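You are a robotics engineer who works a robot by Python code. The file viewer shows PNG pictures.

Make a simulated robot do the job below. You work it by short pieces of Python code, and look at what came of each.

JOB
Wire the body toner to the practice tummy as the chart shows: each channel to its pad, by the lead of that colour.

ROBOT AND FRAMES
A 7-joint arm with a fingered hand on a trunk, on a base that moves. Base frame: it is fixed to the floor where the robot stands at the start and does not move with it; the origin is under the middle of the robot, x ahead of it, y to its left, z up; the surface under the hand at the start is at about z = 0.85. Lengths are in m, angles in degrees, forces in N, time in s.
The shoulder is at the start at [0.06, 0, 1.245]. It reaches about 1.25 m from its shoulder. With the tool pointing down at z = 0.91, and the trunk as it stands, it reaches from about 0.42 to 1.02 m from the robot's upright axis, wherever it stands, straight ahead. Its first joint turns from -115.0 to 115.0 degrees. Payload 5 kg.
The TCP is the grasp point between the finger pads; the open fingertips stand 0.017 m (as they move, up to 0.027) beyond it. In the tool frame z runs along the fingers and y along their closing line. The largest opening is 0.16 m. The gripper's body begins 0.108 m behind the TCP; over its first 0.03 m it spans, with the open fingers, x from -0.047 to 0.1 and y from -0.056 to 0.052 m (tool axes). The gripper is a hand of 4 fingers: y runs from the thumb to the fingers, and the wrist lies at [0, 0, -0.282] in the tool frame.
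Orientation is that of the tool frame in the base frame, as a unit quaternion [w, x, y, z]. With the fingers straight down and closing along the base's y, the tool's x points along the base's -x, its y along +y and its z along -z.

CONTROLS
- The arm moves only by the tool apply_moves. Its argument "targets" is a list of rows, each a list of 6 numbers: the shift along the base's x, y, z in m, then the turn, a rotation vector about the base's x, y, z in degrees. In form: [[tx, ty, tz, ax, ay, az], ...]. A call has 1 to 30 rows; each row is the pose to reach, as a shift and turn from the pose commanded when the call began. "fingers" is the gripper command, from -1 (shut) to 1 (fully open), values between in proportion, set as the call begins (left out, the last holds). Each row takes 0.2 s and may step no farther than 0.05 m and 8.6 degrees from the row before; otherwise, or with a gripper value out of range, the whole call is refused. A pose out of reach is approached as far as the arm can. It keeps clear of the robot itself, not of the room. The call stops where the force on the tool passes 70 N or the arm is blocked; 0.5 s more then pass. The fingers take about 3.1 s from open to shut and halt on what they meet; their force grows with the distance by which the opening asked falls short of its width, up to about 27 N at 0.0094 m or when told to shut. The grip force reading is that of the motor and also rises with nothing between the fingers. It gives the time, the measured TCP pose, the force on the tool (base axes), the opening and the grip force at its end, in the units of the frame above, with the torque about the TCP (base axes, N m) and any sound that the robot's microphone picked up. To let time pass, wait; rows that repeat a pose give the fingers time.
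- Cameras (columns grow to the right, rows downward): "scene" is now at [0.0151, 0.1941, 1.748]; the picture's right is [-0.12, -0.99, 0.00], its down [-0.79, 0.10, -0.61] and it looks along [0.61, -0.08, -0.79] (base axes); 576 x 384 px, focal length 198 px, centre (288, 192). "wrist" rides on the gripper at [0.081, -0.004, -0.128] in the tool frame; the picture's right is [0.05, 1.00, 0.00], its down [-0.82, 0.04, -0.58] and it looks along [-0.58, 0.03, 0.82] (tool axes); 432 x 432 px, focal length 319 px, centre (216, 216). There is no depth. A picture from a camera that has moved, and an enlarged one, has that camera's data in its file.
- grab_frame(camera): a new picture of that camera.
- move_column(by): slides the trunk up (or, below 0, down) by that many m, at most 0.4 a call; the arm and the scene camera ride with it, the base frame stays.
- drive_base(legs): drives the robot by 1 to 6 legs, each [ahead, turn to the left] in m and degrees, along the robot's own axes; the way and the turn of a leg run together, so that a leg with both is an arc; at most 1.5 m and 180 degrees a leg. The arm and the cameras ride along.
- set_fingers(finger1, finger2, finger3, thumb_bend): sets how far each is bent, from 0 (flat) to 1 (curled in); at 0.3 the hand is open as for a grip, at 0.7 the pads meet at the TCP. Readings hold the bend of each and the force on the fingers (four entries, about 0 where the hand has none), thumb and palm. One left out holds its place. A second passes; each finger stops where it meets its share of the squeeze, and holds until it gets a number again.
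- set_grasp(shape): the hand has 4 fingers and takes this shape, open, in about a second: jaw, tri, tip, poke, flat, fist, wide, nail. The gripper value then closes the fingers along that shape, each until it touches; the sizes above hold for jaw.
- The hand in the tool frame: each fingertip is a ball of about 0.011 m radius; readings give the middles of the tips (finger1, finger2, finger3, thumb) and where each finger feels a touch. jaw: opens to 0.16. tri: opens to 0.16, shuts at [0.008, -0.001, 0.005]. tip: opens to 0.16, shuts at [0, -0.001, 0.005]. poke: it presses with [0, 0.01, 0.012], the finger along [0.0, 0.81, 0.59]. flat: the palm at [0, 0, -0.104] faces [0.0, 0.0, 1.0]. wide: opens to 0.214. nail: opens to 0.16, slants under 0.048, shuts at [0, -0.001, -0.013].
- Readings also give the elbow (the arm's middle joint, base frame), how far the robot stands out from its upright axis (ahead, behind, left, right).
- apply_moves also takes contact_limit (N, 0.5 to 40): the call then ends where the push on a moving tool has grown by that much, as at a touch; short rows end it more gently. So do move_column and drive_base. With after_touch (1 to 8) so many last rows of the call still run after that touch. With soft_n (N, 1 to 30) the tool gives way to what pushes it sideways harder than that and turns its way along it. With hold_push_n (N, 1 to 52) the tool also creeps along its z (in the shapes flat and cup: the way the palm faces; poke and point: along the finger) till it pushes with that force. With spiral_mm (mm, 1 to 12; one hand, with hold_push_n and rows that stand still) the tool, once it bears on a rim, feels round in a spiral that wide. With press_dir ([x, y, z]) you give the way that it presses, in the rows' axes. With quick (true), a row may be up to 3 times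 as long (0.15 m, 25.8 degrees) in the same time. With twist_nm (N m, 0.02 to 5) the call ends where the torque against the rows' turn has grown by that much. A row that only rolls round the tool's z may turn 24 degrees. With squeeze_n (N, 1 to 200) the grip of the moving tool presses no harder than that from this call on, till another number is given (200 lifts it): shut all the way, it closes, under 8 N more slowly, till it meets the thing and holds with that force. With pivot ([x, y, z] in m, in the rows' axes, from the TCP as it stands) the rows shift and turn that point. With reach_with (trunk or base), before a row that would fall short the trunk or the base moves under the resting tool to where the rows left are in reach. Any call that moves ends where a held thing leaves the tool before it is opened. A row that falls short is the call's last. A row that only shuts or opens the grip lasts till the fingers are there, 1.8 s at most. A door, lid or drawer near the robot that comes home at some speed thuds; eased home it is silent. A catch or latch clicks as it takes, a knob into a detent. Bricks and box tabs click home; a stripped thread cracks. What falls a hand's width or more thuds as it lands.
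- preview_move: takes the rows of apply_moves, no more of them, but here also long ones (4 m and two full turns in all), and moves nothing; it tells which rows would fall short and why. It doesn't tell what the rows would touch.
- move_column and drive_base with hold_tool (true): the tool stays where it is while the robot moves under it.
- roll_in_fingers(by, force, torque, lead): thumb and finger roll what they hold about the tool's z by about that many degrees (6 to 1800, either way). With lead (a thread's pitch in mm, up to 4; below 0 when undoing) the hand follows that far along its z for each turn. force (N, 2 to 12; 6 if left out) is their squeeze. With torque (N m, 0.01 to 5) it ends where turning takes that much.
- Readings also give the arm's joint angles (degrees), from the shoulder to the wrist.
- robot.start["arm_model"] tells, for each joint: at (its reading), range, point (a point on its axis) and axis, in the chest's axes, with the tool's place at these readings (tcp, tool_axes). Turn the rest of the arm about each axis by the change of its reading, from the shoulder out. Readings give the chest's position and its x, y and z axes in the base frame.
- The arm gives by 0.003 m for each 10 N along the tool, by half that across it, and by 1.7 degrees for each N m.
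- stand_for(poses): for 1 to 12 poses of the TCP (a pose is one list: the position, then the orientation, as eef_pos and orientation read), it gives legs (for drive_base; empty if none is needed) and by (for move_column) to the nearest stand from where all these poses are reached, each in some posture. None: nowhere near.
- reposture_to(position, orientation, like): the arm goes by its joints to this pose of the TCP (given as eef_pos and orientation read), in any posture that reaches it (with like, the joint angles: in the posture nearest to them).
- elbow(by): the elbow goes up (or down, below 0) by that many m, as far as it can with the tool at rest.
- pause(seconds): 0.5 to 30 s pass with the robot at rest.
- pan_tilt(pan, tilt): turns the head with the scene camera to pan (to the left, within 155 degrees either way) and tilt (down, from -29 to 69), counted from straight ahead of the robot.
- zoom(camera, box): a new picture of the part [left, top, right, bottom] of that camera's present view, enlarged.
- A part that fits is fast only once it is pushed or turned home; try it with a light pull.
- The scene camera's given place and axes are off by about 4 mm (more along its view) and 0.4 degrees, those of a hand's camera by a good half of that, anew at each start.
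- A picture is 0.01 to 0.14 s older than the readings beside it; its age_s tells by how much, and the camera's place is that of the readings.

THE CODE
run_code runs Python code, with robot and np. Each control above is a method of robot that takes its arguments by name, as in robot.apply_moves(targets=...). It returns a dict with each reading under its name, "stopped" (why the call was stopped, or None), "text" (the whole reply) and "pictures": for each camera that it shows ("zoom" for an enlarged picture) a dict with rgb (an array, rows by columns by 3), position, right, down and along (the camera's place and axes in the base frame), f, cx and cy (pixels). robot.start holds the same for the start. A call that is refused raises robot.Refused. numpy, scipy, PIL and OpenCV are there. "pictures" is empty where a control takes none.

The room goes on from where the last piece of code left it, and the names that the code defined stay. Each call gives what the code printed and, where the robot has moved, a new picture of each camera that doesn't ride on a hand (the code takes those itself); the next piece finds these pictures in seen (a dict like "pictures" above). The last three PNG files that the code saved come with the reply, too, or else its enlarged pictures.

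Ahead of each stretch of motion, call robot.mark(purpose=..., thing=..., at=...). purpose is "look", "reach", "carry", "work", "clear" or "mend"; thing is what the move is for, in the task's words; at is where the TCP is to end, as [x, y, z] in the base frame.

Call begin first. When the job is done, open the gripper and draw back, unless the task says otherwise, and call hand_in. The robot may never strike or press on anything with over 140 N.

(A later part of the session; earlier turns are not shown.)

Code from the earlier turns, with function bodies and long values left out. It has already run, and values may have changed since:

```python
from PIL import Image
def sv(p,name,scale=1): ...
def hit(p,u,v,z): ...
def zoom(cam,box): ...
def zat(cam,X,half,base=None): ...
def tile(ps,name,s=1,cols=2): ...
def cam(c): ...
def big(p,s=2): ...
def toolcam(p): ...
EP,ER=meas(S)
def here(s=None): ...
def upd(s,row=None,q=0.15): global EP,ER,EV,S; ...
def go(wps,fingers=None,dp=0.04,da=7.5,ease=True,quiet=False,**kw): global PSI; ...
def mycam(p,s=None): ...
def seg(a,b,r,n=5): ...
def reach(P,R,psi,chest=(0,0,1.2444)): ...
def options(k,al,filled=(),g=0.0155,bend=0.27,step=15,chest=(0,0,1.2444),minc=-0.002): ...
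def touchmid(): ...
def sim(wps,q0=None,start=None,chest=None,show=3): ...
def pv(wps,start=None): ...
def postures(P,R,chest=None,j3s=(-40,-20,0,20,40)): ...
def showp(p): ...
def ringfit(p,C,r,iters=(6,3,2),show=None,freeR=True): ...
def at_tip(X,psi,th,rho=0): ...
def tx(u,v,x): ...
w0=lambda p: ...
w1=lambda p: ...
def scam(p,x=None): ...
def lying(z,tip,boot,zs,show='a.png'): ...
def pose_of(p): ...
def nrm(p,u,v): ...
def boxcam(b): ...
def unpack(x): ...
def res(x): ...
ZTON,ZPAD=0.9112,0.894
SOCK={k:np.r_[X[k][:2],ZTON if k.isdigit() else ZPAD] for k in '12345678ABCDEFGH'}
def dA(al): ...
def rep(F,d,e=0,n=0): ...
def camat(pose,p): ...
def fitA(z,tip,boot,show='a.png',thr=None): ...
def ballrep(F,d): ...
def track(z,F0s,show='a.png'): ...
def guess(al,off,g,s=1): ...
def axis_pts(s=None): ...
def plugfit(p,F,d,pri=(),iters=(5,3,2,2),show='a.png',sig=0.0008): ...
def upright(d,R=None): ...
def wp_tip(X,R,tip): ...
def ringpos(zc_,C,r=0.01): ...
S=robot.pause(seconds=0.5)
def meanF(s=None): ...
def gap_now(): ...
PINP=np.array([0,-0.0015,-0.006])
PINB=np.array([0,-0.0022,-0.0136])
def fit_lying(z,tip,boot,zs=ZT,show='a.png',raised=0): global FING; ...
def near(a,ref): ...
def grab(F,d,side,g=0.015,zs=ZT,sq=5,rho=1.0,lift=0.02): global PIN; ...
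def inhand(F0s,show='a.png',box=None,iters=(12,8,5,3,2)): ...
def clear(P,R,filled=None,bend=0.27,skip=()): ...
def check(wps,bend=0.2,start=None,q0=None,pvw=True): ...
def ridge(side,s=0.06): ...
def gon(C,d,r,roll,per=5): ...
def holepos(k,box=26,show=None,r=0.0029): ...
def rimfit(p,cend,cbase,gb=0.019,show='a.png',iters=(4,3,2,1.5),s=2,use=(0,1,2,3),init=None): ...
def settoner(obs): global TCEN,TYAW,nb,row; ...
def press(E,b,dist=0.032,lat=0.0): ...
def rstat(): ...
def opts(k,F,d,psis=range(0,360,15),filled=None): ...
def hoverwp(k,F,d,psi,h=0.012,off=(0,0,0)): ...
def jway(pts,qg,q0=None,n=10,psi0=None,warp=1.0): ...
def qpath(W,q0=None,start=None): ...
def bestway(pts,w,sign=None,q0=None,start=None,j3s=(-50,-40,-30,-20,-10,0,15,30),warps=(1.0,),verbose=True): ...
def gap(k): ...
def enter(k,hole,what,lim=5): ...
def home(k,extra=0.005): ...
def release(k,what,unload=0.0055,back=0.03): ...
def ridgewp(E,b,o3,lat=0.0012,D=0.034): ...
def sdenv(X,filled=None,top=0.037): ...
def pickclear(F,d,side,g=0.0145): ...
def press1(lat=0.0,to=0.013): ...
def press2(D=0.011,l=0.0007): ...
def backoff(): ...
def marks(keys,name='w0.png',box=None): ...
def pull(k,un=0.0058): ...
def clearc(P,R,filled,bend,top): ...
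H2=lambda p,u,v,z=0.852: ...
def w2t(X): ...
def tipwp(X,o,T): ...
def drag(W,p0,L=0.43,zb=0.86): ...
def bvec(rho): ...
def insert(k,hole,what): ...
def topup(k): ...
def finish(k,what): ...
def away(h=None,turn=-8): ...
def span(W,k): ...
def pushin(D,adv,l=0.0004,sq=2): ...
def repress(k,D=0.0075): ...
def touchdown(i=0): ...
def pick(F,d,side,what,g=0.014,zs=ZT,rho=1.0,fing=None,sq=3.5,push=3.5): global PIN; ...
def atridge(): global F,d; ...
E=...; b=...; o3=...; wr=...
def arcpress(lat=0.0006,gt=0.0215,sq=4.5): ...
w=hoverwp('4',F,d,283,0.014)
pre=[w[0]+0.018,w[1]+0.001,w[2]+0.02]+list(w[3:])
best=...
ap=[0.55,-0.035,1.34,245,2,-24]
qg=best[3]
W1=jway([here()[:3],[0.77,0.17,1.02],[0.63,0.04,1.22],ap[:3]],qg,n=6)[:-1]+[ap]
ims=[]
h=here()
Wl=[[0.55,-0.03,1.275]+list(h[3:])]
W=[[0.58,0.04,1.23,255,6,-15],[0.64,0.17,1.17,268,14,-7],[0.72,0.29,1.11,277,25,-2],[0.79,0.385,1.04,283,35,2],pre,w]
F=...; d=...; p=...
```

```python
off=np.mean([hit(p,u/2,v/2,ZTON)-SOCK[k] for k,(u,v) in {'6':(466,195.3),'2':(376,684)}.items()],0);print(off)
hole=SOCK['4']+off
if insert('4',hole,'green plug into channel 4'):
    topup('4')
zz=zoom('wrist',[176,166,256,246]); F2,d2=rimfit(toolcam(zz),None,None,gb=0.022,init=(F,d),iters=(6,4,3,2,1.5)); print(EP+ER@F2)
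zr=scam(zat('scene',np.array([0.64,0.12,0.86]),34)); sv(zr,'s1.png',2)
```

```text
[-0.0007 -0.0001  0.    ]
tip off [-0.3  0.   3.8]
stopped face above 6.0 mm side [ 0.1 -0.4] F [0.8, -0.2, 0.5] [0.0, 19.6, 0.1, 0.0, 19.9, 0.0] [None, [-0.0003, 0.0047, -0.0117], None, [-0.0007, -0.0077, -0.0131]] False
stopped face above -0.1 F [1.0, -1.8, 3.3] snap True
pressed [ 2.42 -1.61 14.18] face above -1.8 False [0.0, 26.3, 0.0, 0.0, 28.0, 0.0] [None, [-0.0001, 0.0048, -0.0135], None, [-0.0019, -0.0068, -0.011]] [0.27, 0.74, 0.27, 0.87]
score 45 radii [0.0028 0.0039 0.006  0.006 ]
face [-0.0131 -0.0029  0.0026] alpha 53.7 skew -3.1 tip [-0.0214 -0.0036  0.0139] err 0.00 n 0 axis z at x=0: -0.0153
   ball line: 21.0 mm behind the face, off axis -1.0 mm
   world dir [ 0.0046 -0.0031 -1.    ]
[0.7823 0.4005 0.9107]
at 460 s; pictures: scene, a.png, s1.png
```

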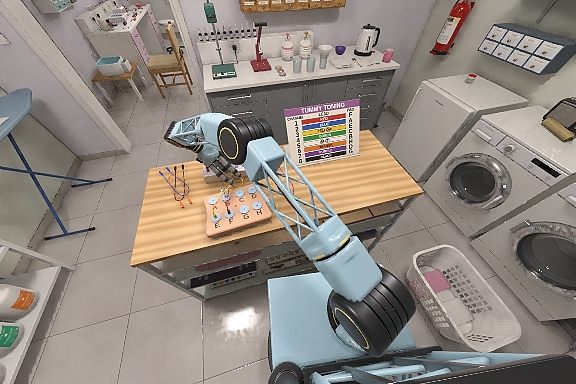

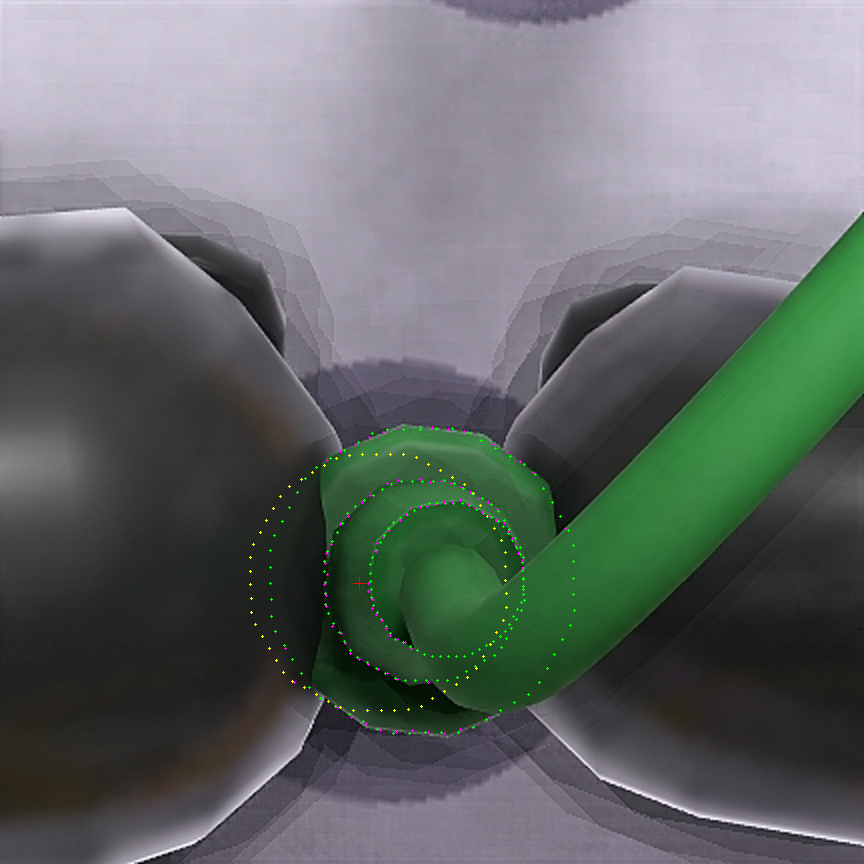

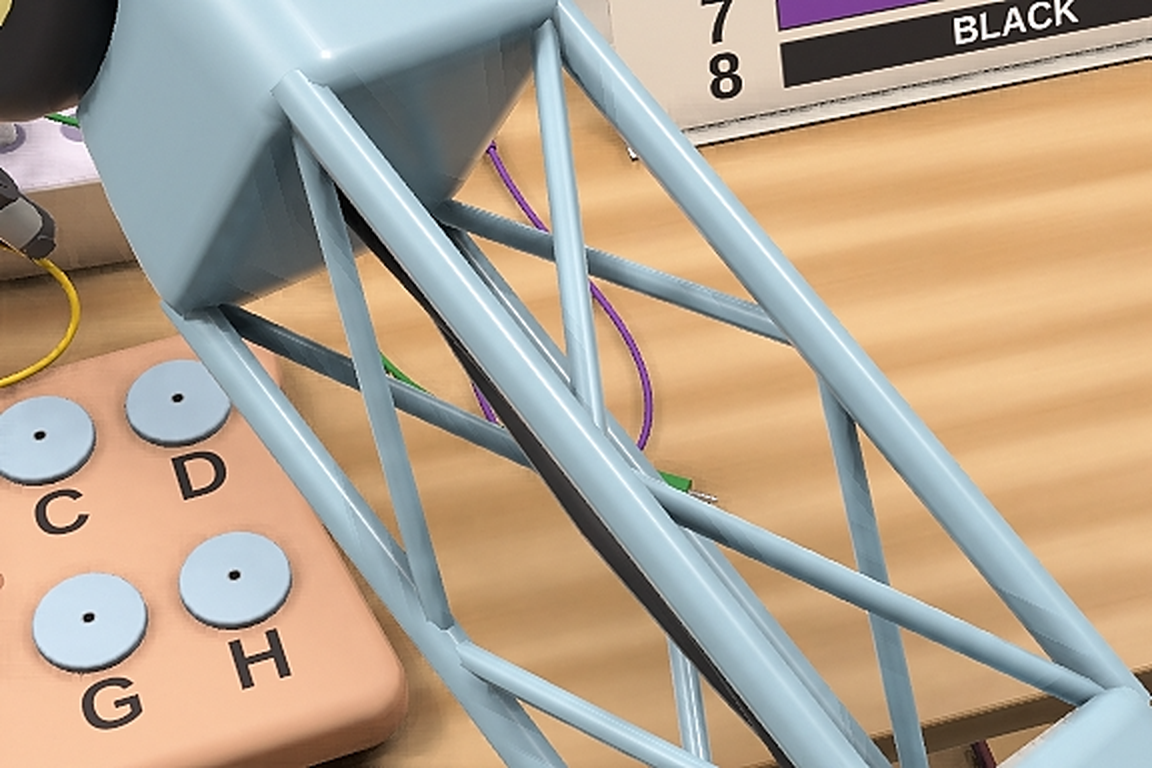

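```python
def finish(k,what):
    topup(k);g0=gap(k);ok=pull(k,un=meanF()[2]*0.00045)
    if ok and gap(k)-g0<2.0: release(k,what,unload=0)
    else:
        repress(k,0.008);release(k,what,unload=meanF()[2]*0.00045)
finish('4','green plug in channel 4')
t_=H2(zr,716,500,0.856);c_=H2(zr,662,478,0.856);dd=(t_-c_)/np.linalg.norm(t_-c_);ph=np.degrees(np.arctan2(dd[1],dd[0]))%360;G=t_-dd*0.0285;print(t_,ph,G)
PIN=PINP
W=away()+[[0.70,0.33,1.08,220,10,2],[0.62,0.14,1.0,125,0,1],[G[0],G[1],0.895,ph-180,0,1.0]]
q=sim(W,show=6)
if check(W,bend=0.02):
    robot.mark(purpose='reach',thing='green lead, second plug',at=[float(G[0]),float(G[1]),0.86])
    go(W)
    z=mycam(zoom('wrist',[136,96,296,256])); sv(z,'w0.png',2);sv(cam('wrist'),'w1.png',1.5)
    zp=scam(zat('scene',np.array([0.66,0.3,0.9]),34)); sv(zp,'s0.png',2)
```

```text
pull from 2.4 N: stopped in row 4: the force on the tool changed by as much as was asked; the commanded pose now lies on the row's line, as far along as the tool got [0.3, -2.0, 0.9] rose 1.6
open 0.0231 [0.2, 0.5, -0.1] [0.0, 0.1, 0.1, 0.0, 0.0, 0.0]
[0.5754 0.0613 0.856 ] 235.39084192316824 [0.5916 0.0847 0.856 ]
1 [  0.78   0.42   0.96 282.12  35.69   3.16] [ -32   64   20   51  -46   92 -140] 0.0000 elbow [0.45 0.26 1.32]
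7 [  0.74   0.38   1.06 244.63  15.71   2.57] [ -19   50   26   63  -24   87 -111] 0.0000 elbow [0.44 0.15 1.43]
13 [  0.68   0.29   1.08 201.78   7.01   1.73] [-10  33  22  89 -10  67 -79] 0.0000 elbow [0.36 0.07 1.54]
19 [  0.64   0.19   1.04 158.18   1.54   1.17] [ -8  24  12 107  -4  49 -47] 0.0000 elbow [0.3  0.04 1.58]
25 [  0.61   0.13   0.99 114.17   0.     1.  ] [-13  23   0 117   0  39 -11] 0.0000 elbow [0.29 0.05 1.59]
31 [ 0.6   0.09  0.92 70.09  0.    1.  ] [-19  27 -10 122   8  31  22] 0.0000 elbow [0.32 0.08 1.57]
33 [ 0.59  0.08  0.9  55.39  0.    1.  ] [-21  30 -13 123  13  28  32] 0.0000 elbow [0.33 0.09 1.56]
clear min (0.0127, 'th/plug3') at row 1 of 33 end (0.045, 'f1/table') | q end [-21  30 -13 123  13  28  32] max dq 6.0 ik err 0.0000 elbow [0.33 0.09 1.56]
[ 0.592  0.085  0.895 55.391  0.     1.   ] 17 rows: every row is in reach
t=471.0 pinch [0.5911 0.0841 0.8949] ang [55.4  0.1  0.8] F [0.8, -0.4, 0.2] open 0.0231 grip 0.1 q [-20  30 -13 123  13  28  32] stopped: None
at 471 s; pictures: scene, w0.png, w1.png, s0.png
```

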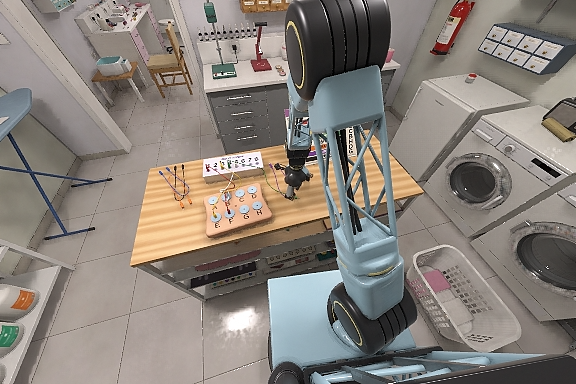

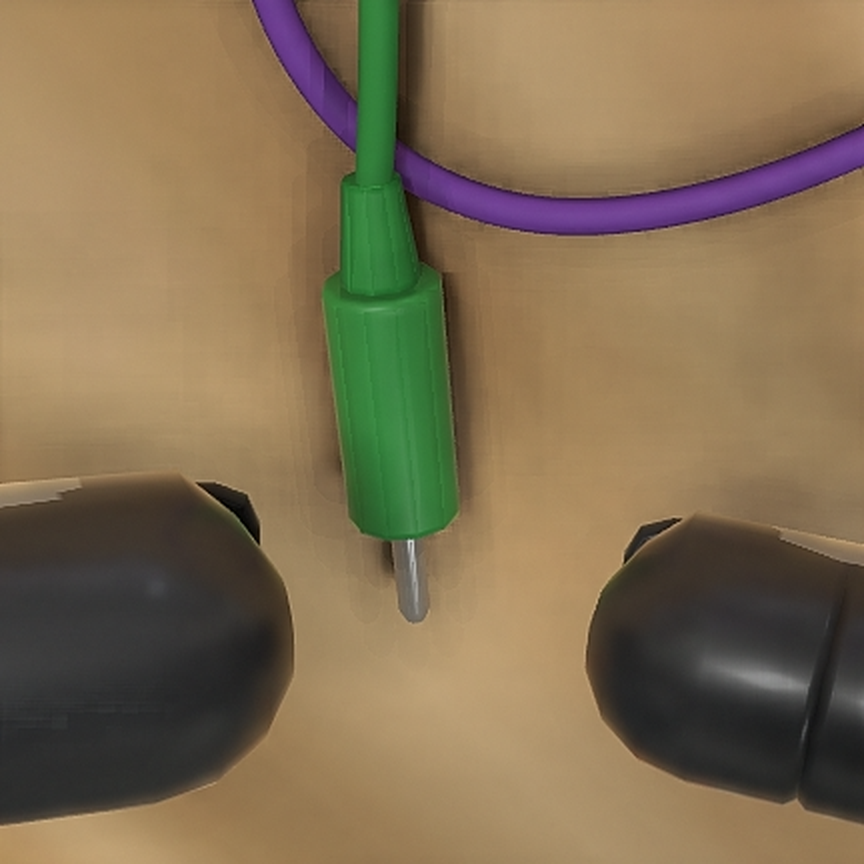

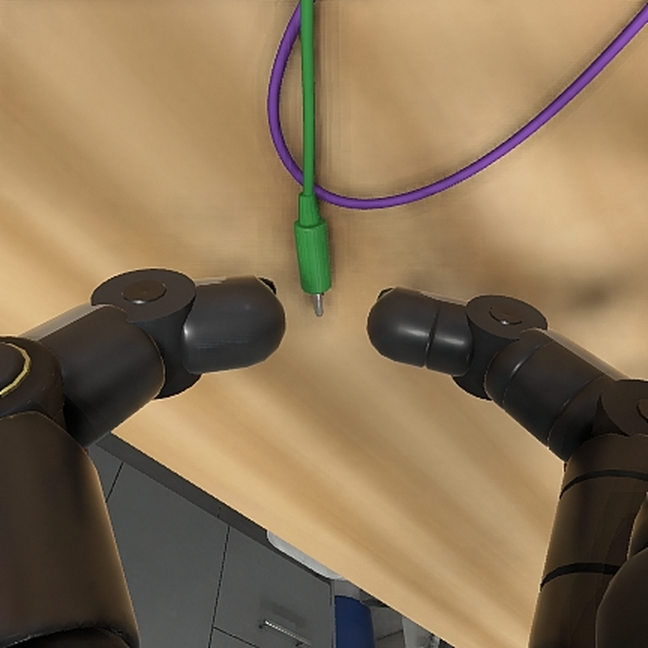

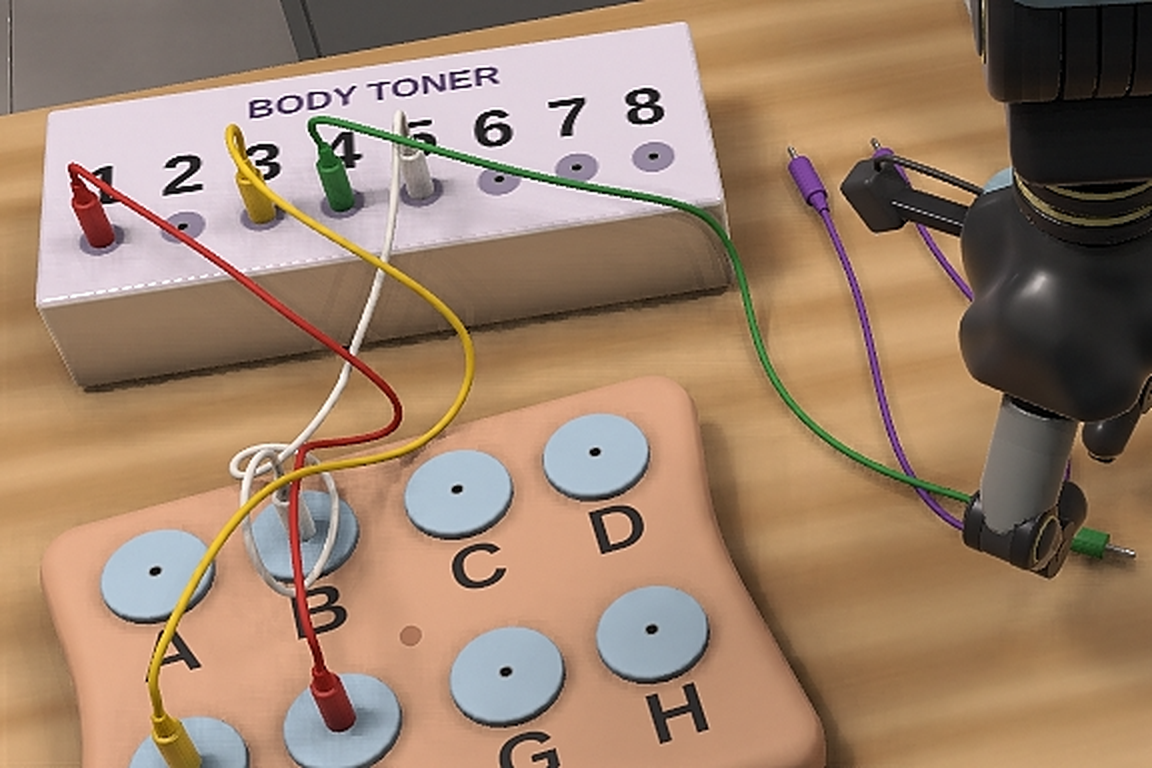

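```python
F,d,ph=fit_lying(z,(414,621),(371,181),show=None)
F,d=pick(F,d,-1,'green lead, second plug',sq=6,push=5)
def toridge(pts,what,s=0.015,rho=45):
    global E,b,o3,wr,W
    E,b,o3=ridge(-1,s);o3=[o3[0],o3[1],rho];b=bvec(rho);wr=ridgewp(E,b,o3,lat=0.0008)
    W=bestway(pts,wr,sign=-1,warps=(0.85,1,1.25))
    if check(W,bend=0.22):
        robot.mark(purpose='carry',thing=what,at=[float(v) for v in wr[:3]])
        go(W);print(S['finger forces'])
        if not S['stopped']: atridge()
if F is not None and S['finger forces'][1]>1.5:
    toridge([[0.62,0.105,0.935],[0.71,0.15,0.98],[0.78,0.185,0.972]],'green lead, second plug')
    zp=scam(zat('scene',np.array([0.66,0.25,0.9]),34)); sv(zp,'s0.png',1.5)
```

```text
picked [0.5817 0.073  0.856 ] 242.7 L 0.0500 fit [0.5825 0.074  0.8579] 242.8 slope -0.8 e 0.17 n 221
down [0.5894 0.0862 0.8554] [0.0, 0.1, 0.0, 0.1, 1.2, 0.1] [None, None, None, [-0.0001, -0.0241, -0.0016]] True
shut 0.0063 [3.3, 3.8, 3.3, 0.0, 3.9, 0.0] [[0.0297, 0.1116, 0.0041], [0.0001, 0.0038, -0.0101], [-0.0301, 0.1115, 0.0037], [-0.0001, -0.0072, -0.0096]]
0.0063 [0.0, 3.9, 0.0, 0.0, 3.9, 0.0] [None, [-0.0006, 0.0033, -0.0105], None, [0.0011, -0.0067, -0.0107]]
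face [-0.0148 -0.0023 -0.0089] alpha 0.3 skew 1.5 tip [-0.0288 -0.002  -0.0088] err 0.22 n 153 axis z at x=0: -0.0090
   ball line: 14.7 mm behind the face, off axis 4.6 mm
cost 264 aim [ -8  44   0 120 -27 -51 -31] warp 1.25 ends [-18  44 -11 120 -28 -54 -23] rows 16 max dq 7 psi 185
cost 271 aim [-17  44 -10 120 -28 -54 -24] warp 1.25 ends [-22  45 -16 120 -29 -56 -20] rows 16 max dq 7 psi 185
cost 275 aim [ -8  44   0 120 -27 -51 -31] warp 1 ends [-18  44 -11 120 -28 -54 -23] rows 15 max dq 7 psi 185
clear min (0.0384, 'th/toner') at row 16 of 16 end (0.0384, 'th/toner') | q end [-18  44 -11 120 -28 -54 -23] max dq 7.0 ik err 0.0000 elbow [0.42 0.11 1.47]
[  0.814   0.206   0.936 184.816 -55.     45.   ] 16 rows: every row is in reach
t=481.4 pinch [0.8134 0.2074 0.9356] ang [184.3 -54.8  44.7] F [-1.3, -0.3, -0.7] open 0.006 grip 5.5 q [-19  44 -12 120 -27 -54 -23] stopped: None
   > touch: [-, [0.0005, 0.0033, -0.0106], -, [0.0002, -0.0081, -0.0107]]
[0.0, 3.8, 0.0, 0.1, 4.1, 0.1]
face [-0.0149 -0.0022 -0.0078] alpha 2.5 skew 2.1 tip [-0.0289 -0.0017 -0.0072] err 0.29 n 150 axis z at x=0: -0.0084
   ball line: 15.0 mm behind the face, off axis 5.1 mm
lateral 0.0014
boot end b 0.0132 y 0.0001 s -0.0087
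rim b 0.0211 y 0.0005 s -0.0026
at 482 s; pictures: scene, a.png, w0.png, s0.png
```

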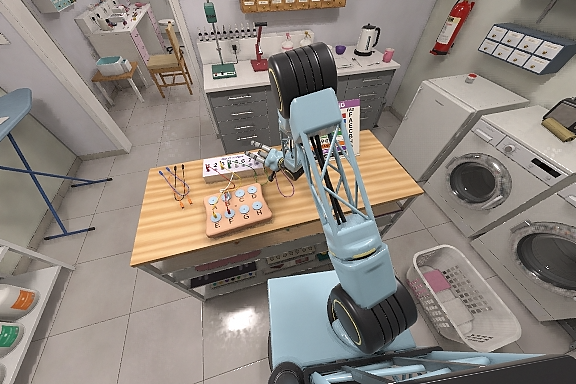

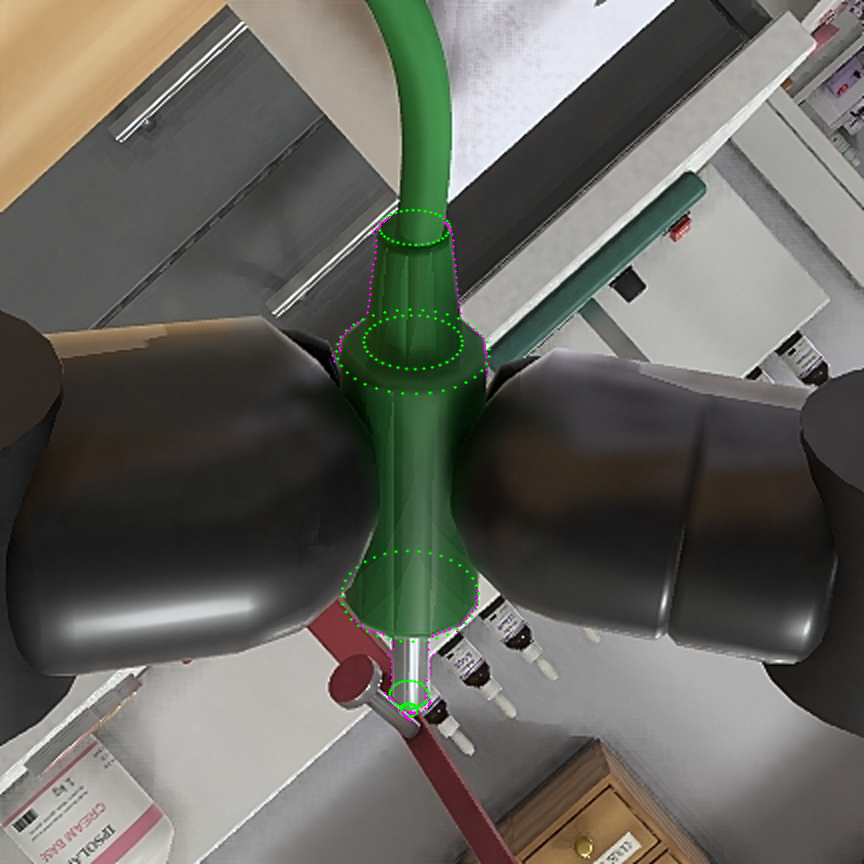

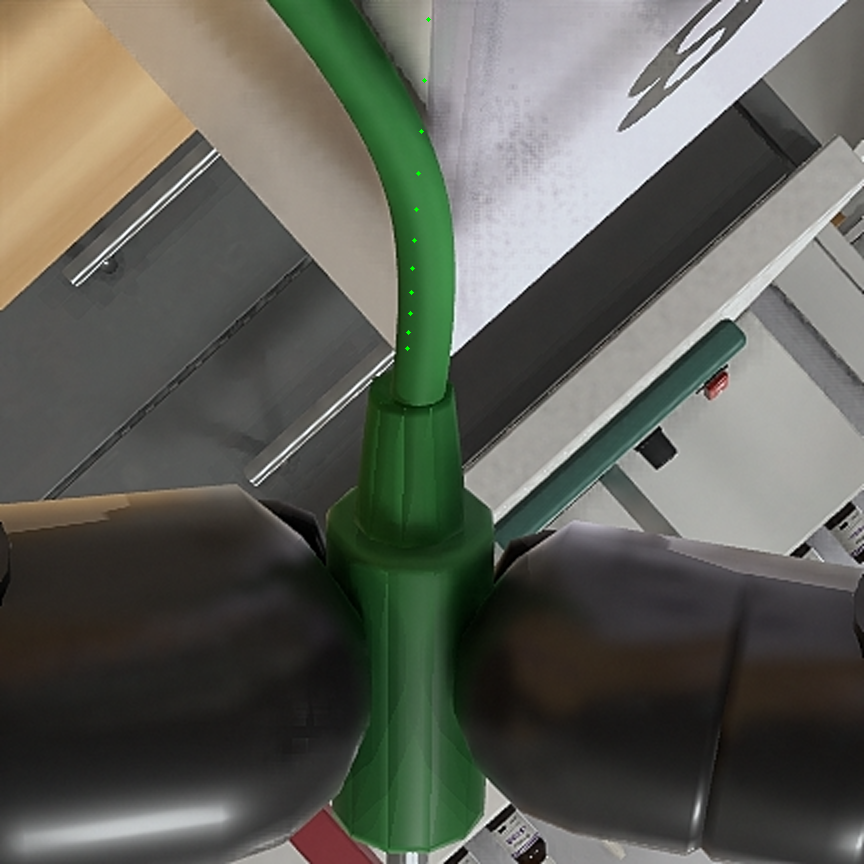

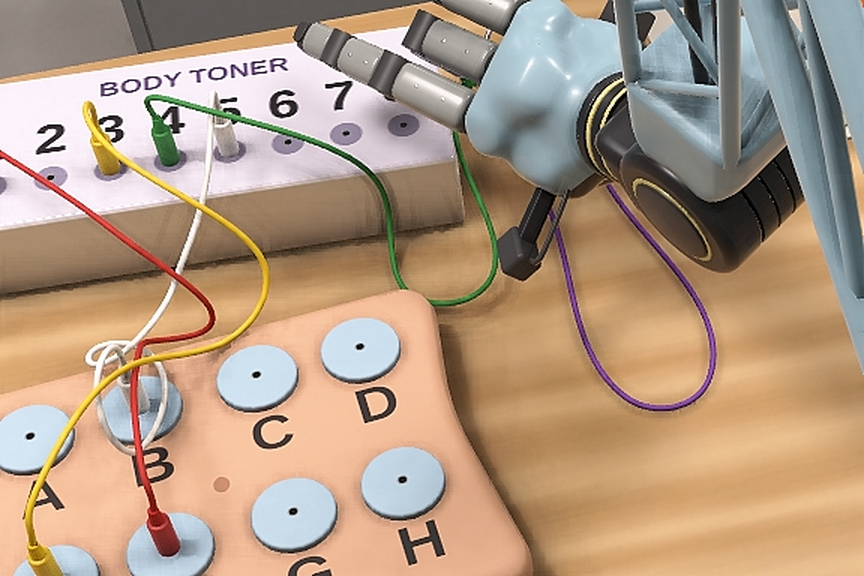

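```python
robot.mark(purpose='work',thing='green lead, second plug',at=[float(v) for v in E+b*0.006])
arcpress(lat=0.0013)
zz=zoom('wrist',[176,166,256,246]); sv(zz,'w0.png',2)
```

```text
angle 53 g without slip 17.6 descend 11.5..22.7 advance 8.6 side 0.9
force b 10.0 y -0.7 lateral 0.0012 from E 0.0121 [None, [0.0015, 0.0042, -0.0064], None, [0.0036, -0.0075, -0.0095]] 0.0058 [0.0, 6.6, 0.0, 0.1, 8.3, 0.0]
at 484 s; pictures: scene, w0.png
```

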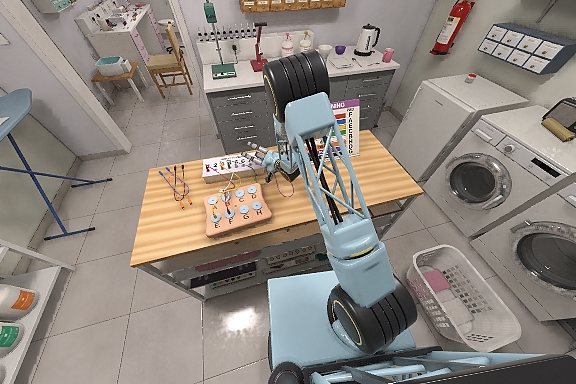

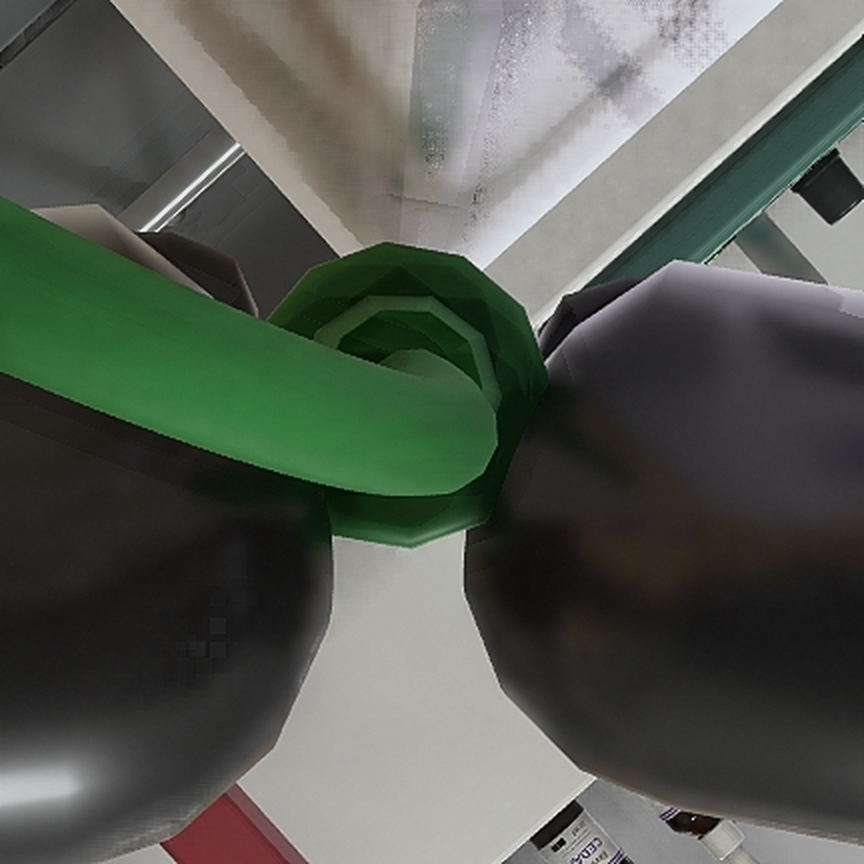

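```python
pushin(0.0052,0.0005,l=0.001,sq=1.8)
if (here()[:3]-E)@b<0.0088: backoff()
zz=zoom('wrist',[176,166,256,246]); sv(zz,'w0.png',2)
```

```text
force b 10.1 y -5.6 lateral -0.0004 from E 0.0074 [None, [0.0048, 0.0039, -0.0038], None, [0.0027, -0.0097, -0.0123]] 0.0074 [0.0, 5.5, 0.1, 0.1, 9.5, 0.1]
force b 0.2 y -0.4 lateral 0.0023 from E 0.0258 [None, [0.0008, 0.0032, -0.0117], None, [0.001, -0.0068, -0.0116]] 0.005 [0.0, 9.5, 0.1, 0.1, 9.4, 0.0]
at 488 s; pictures: scene, w0.png
```

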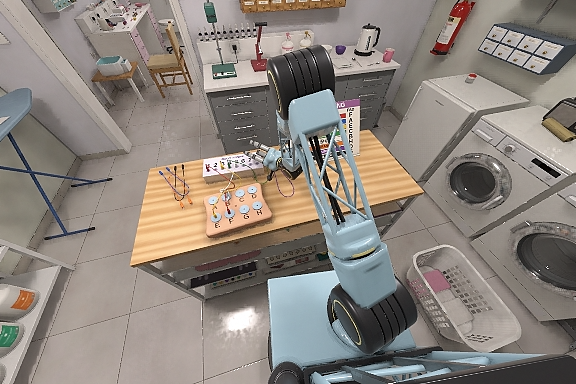

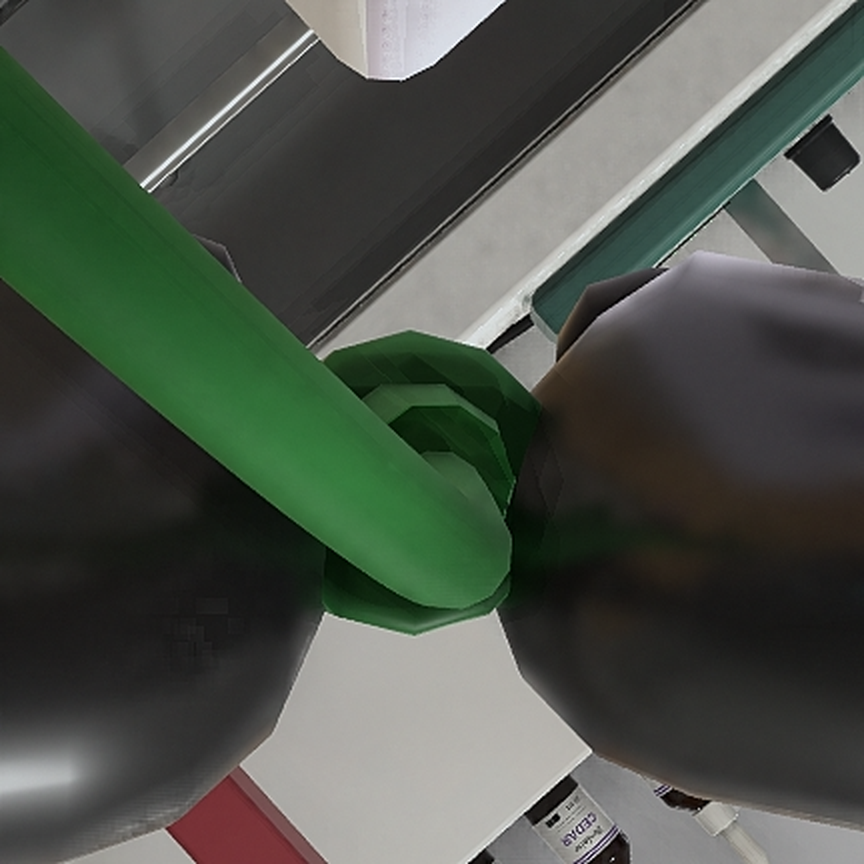

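```python
F,d=rimfit(toolcam(zz),(437,482),(418,484),gb=0.022,iters=(3,2,1.5,1.5))
opts('C',F,d,psis=range(50,160,5))
w=hoverwp('C',F,d,72,0.014)
W=bestway([[0.77,0.195,0.99],[0.68,0.24,1.04],[0.62,0.335,1.0]],w,warps=(0.7,0.85,1,1.25),j3s=(-40,-30,-20,-10,0,15))
q=sim(W);print(check(W,bend=0.28))
```

```text
score 38 radii [0.0028 0.004  0.0059 0.0059]
face [-0.0113 -0.0038  0.0077] alpha 55.2 skew -4.0 tip [-0.0193 -0.0048  0.0192] err 0.00 n 0 axis z at x=0: -0.0086
   ball line: 24.2 mm behind the face, off axis 2.9 mm
   world dir [ 0.9982  0.0262 -0.0546]
C 50:-2(f3/tummy) 55:2(f3/tummy) 60:8(f3/tummy) 65:14(f3/tummy) 70:18(f3/toner) 75:11(f3/toner) 80:6(f3/toner) 85:1(f3/toner) 90:-2(f3/toner) 125:-1(f3/toner) 130:2(f3/toner) 135:6(f3/toner) 140:12(f3/toner) 145:19(f3/toner) 150:24(th/tummy) 155:24(f3/tummy)
cost 464 aim [-10  31  15 122 -97 -17 139] warp 1.25 ends [ -5  31  20 122 -99 -14 140] rows 16 max dq 14 psi 72
cost 475 aim [-10  31  15 122 -97 -17 139] warp 1 ends [  -5   32   21  122 -100  -14  140] rows 16 max dq 14 psi 72
cost 477 aim [-22  30   0 122 -92 -24 137] warp 1.25 ends [  -4   32   22  122 -100  -13  141] rows 16 max dq 14 psi 72
1 [  0.8    0.2    0.96 177.22 -48.51  50.27] [-16  40  -9 122 -30 -51 -16] 0.0000 elbow [0.4  0.09 1.49]
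4 [  0.76   0.2    1.   147.55 -18.42  60.12] [ -9  32  -3 127 -40 -45   6] 0.0000 elbow [0.36 0.04 1.54]
7 [  0.71   0.22   1.03 116.03  14.6   57.17] [ -4  25   4 130 -50 -39  30] 0.0000 elbow [0.31 0.02 1.57]
10 [ 0.66  0.27  1.04 95.66 35.   40.26] [  0  22  14 130 -65 -29  64] 0.0000 elbow [0.29 0.01 1.59]
13 [ 0.62  0.33  1.   85.9  38.51 20.12] [  0  26  22 126 -83 -19 103] 0.0001 elbow [0.31 0.02 1.57]
16 [ 0.62  0.35  0.95 72.   34.84  4.04] [ -5  31  20 122 -99 -14 140] 0.0001 elbow [0.35 0.04 1.55]
clear min (0.0376, 'f3/tummy') at row 16 of 16 end (0.0376, 'f3/tummy') | q end [ -5  31  20 122 -99 -14 140] max dq 14.0 ik err 0.0001 elbow [0.35 0.04 1.55]
[ 0.619  0.346  0.946 72.    34.843  4.039] 16 rows: every row is in reach
True
at 488 s; pictures: scene, a.png
```

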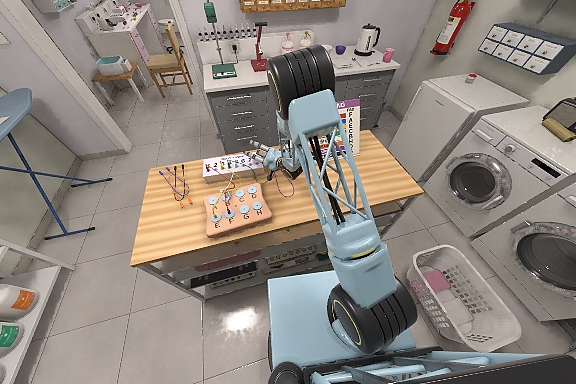

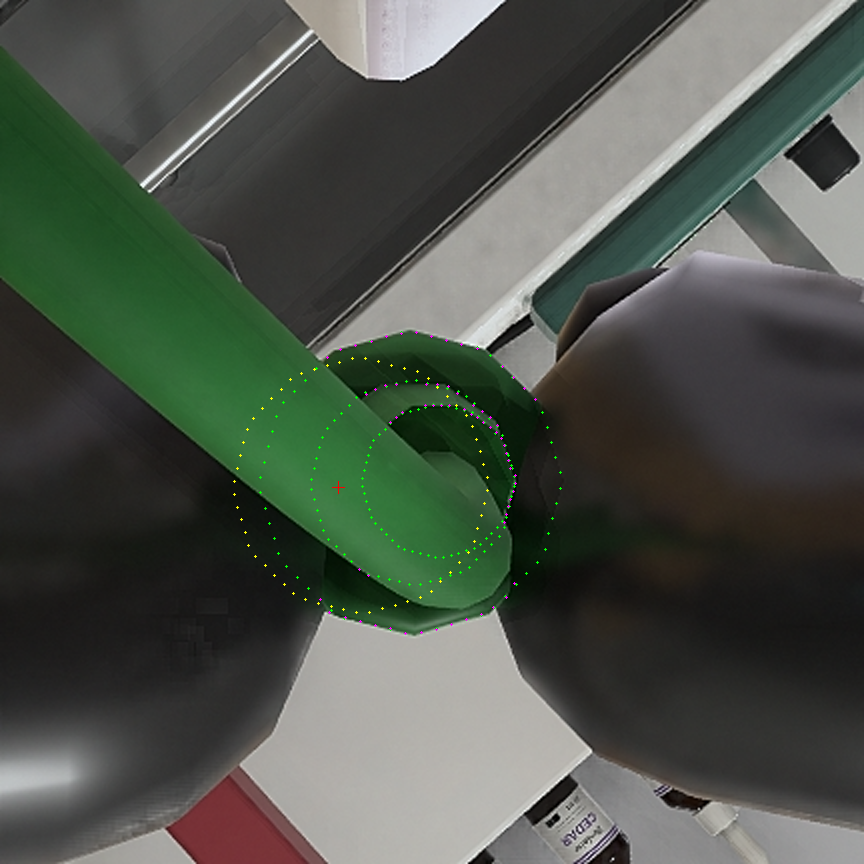

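```python
import inspect
print(here(), F,d)
```

```text
[  0.8206   0.2136   0.9312 184.0941 -54.7488  44.6871] [-0.0113 -0.0038  0.0077] [-0.5699 -0.0704  0.8187]
at 488 s; pictures: none, as the robot has not moved
```

```python
print(np.round(W,3)); print(np.round(w,3)); print(PIN,PINB,PINP)
p=cam('scene'); Image.fromarray(big(p)).save('s.png')
z=zoom('scene',[120,90,330,230]); Image.fromarray(big(z)).save('s2.png')
```

```text
[[  0.799   0.2     0.961 175.814 -47.176  51.151]
 [  0.775   0.195   0.986 161.466 -32.738  57.543]
 [  0.746   0.2     1.008 141.158 -11.785  60.507]
 [  0.715   0.215   1.028 120.763   9.639  58.469]
 [  0.686   0.235   1.039 106.028  24.982  52.041]
 [  0.662   0.26    1.037  97.182  33.618  42.879]
 [  0.639   0.296   1.026  92.244  37.575  32.755]
 [  0.623   0.326   1.009  87.591  38.611  22.8  ]
 [  0.619   0.34    0.986  80.751  37.66   13.408]
 [  0.619   0.346   0.946  72.     34.843   4.039]]
[ 0.619  0.346  0.946 72.    34.843  4.039]
[ 0.     -0.0022 -0.0136] [ 0.     -0.0022 -0.0136] [ 0.     -0.0015 -0.006 ]
at 488 s; pictures: s.png, s2.png
```

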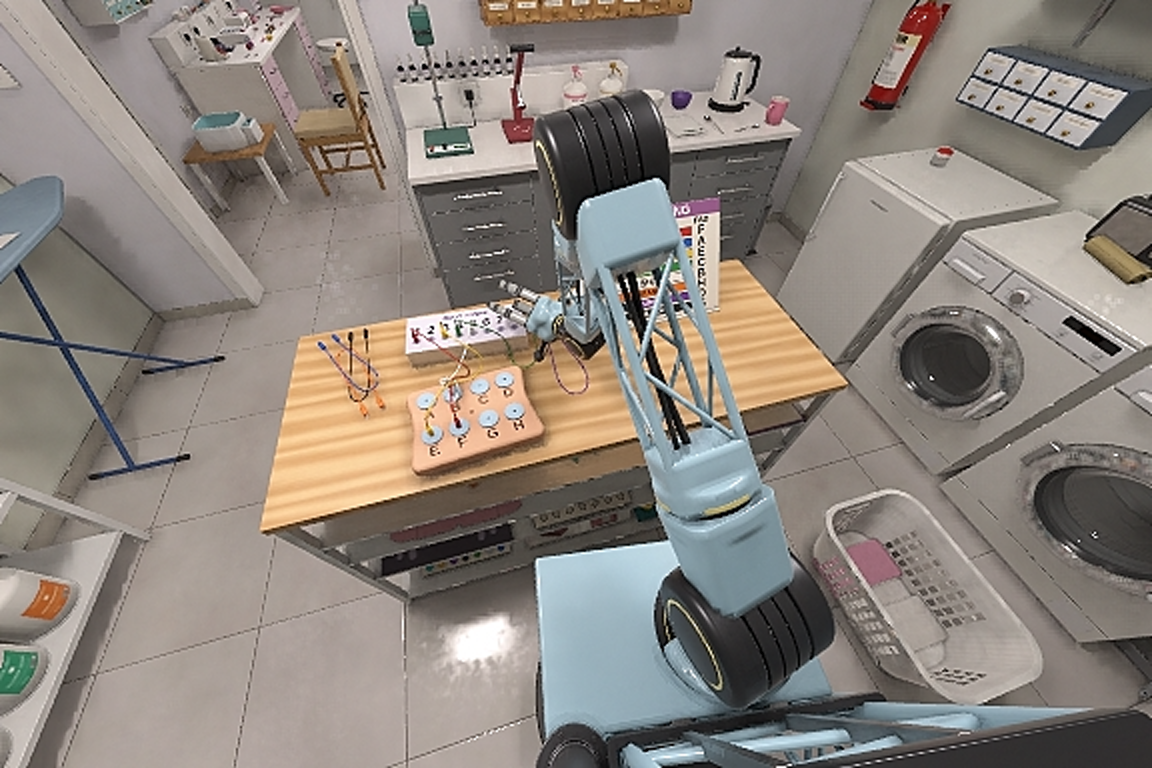

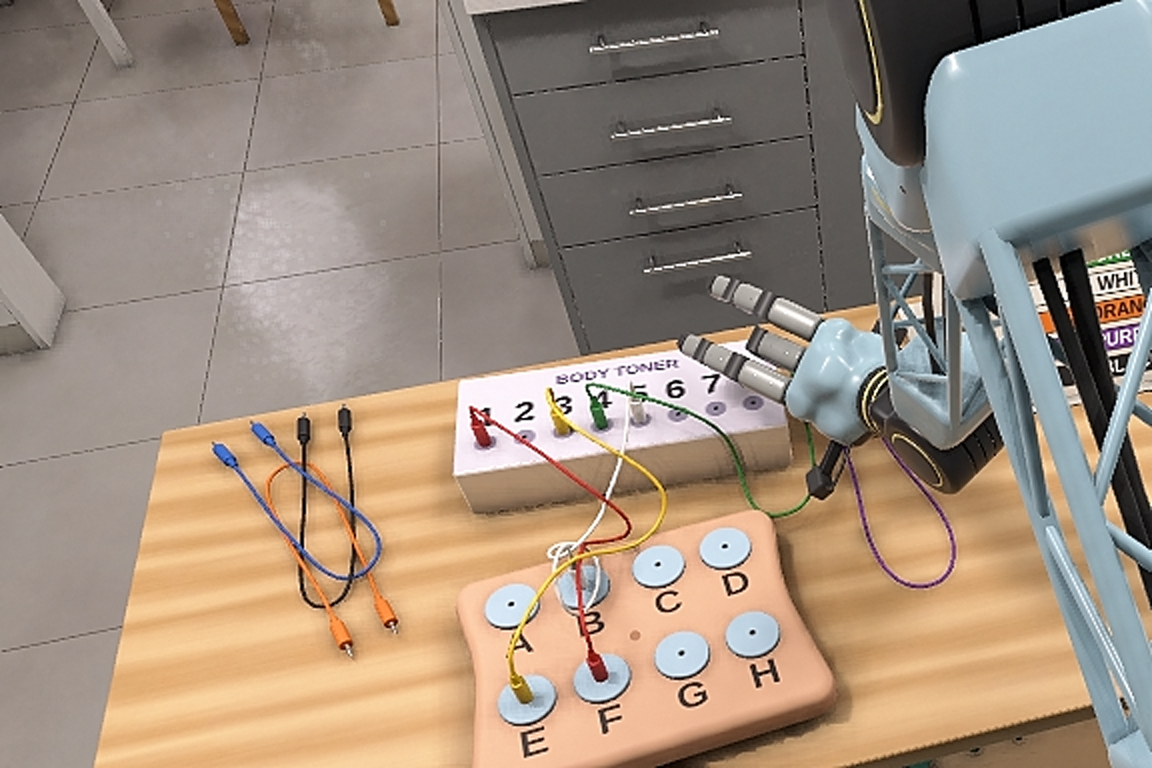

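```python
print(check(W,bend=0.28)); print(span(W,'4'))
robot.mark(purpose='carry',thing='green lead plug to pad C',at=[float(v) for v in w[:3]])
go(W);print(S['finger forces'],S.get('touch'),S['opening'])
zz=zoom('wrist',[176,166,256,246]);Image.fromarray(big(zz)).save('b.png')
F1,d1=rimfit(toolcam(zz),None,None,gb=0.022,iters=(6,4,3,2,1.5),init=(F,d))
p=marks(['A','B','C','D','F','G','H'])
```

```text
clear min (0.0376, 'f3/tummy') at row 16 of 16 end (0.0376, 'f3/tummy') | q end [ -5  31  20 122 -99 -14 140] max dq 14.0 ik err 0.0001 elbow [0.35 0.04 1.55]
[ 0.619  0.346  0.946 72.    34.843  4.039] 16 rows: every row is in reach
True
[0.195 0.197 0.2   0.202 0.204 0.206 0.208 0.209 0.21  0.211 0.212 0.212 0.212 0.212 0.212 0.212 0.212 0.212 0.211 0.21  0.208 0.206 0.203 0.201 0.198 0.196
 0.193 0.191 0.19  0.188 0.185 0.182 0.18  0.177 0.175 0.174 0.173 0.173]
t=491.8 pinch [0.6195 0.345  0.9452] ang [72.1 35.   4.2] F [0.2, 0.7, 0.2] open 0.0045 grip 9.3 q [ -6  31  19 122 -97 -15 138] stopped: None
   > touch: [-, [0.0013, 0.0038, -0.0113], -, [0.001, -0.0067, -0.0119]]
[0.0, 12.0, 0.1, 0.0, 11.8, 0.0] [None, [0.0013, 0.0038, -0.0113], None, [0.001, -0.0067, -0.0119]] 0.0045
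score 52 radii [0.0028 0.0039 0.006  0.006 ]
face [-0.0116 -0.0033  0.0081] alpha 54.5 skew -2.9 tip [-0.0197 -0.004   0.0195] err 0.00 n 0 axis z at x=0: -0.0081
   ball line: 24.6 mm behind the face, off axis 3.2 mm
   world dir [ 0.0186 -0.0161 -0.9997]
at 492 s; pictures: scene, b.png, a.png, w0.png
```

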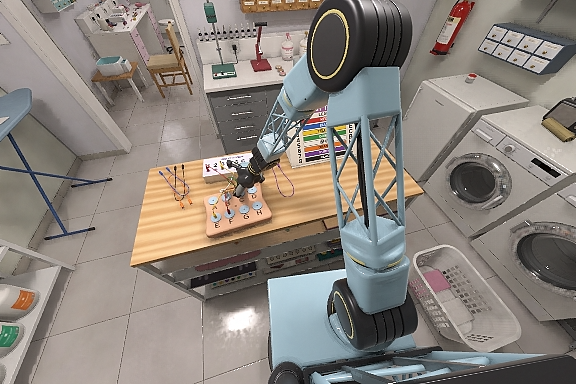

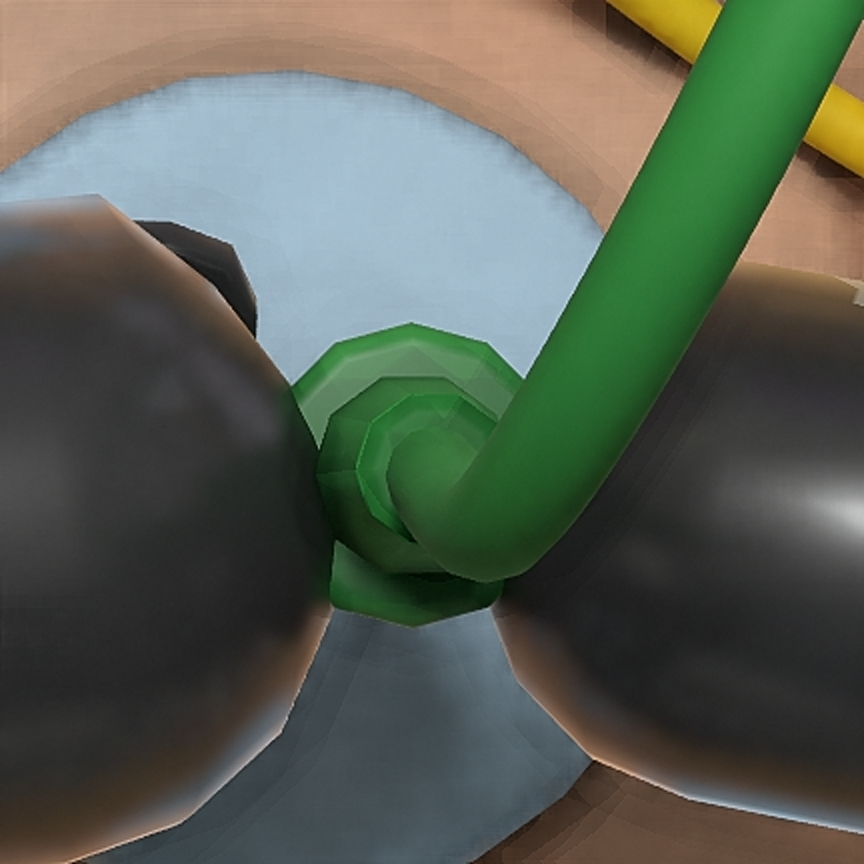

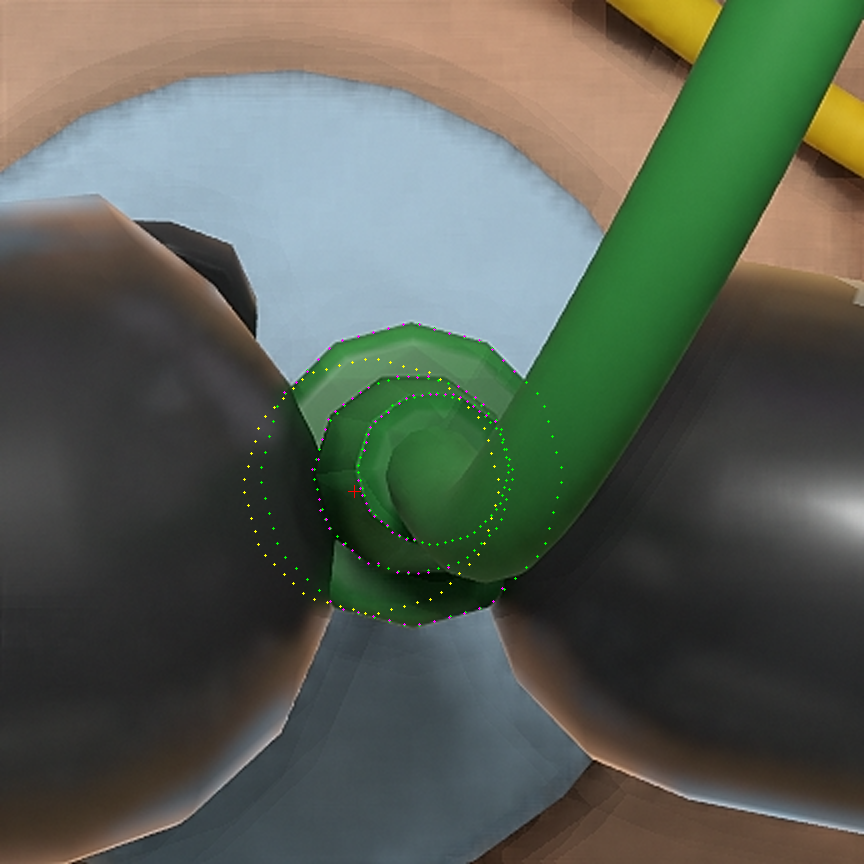

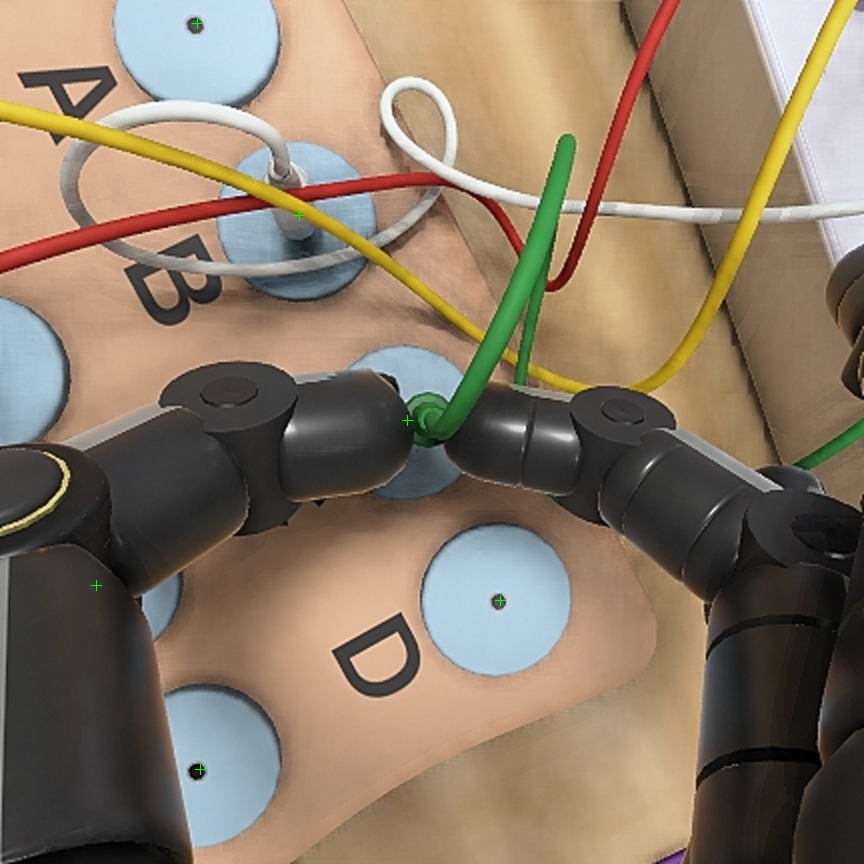

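```python
F,d=F1,d1
offs=[hit(p,u/2,v/2,ZPAD)-SOCK[k] for k,u,v in (('A',195,25.5),('D',498.5,601.5),('H',197,771.5))];print(np.round(np.array(offs)*1000,1))
off=(offs[0]+2*offs[1])/3;off[2]=0
if insert('C',SOCK['C']+off,'green lead plug into pad C'): finish('C','green lead plug in pad C')
p=marks(['C'])
```

```text
[[-0.9 -0.4  0. ]
 [-0.8 -0.2  0. ]
 [-1.1 -0.3  0. ]]
tip off [-0.3  0.   4.3]
stopped face above 4.7 mm side [-0.7  0.7] F [-0.2, -1.0, 1.7] [0.0, 18.1, 0.0, 0.0, 18.5, 0.0] [None, [0.0006, 0.0037, -0.0112], None, [-0.0006, -0.0073, -0.0113]] False
stopped face above -1.2 F [0.1, -0.7, 2.3] snap True
pressed [-0.59  0.57 15.04] face above -1.3 False [0.0, 26.7, 0.0, 0.1, 25.5, 0.0] [None, [0.0001, 0.005, -0.009], None, [-0.0011, -0.0068, -0.0079]] [0.27, 0.74, 0.27, 0.59]
pull from -0.9 N: stopped in row 4: the force on the tool changed by as much as was asked; the commanded pose now lies on the row's line, as far along as the tool got [-0.5, -2.2, -0.6] rose 2.5
pressed [-0.78  0.06 16.33] face above -2.3 False
open 0.0234 [0.1, 0.1, 0.2] [0.1, 0.0, 0.1, 0.0, 0.1, 0.0]
at 503 s; pictures: scene, w0.png
```

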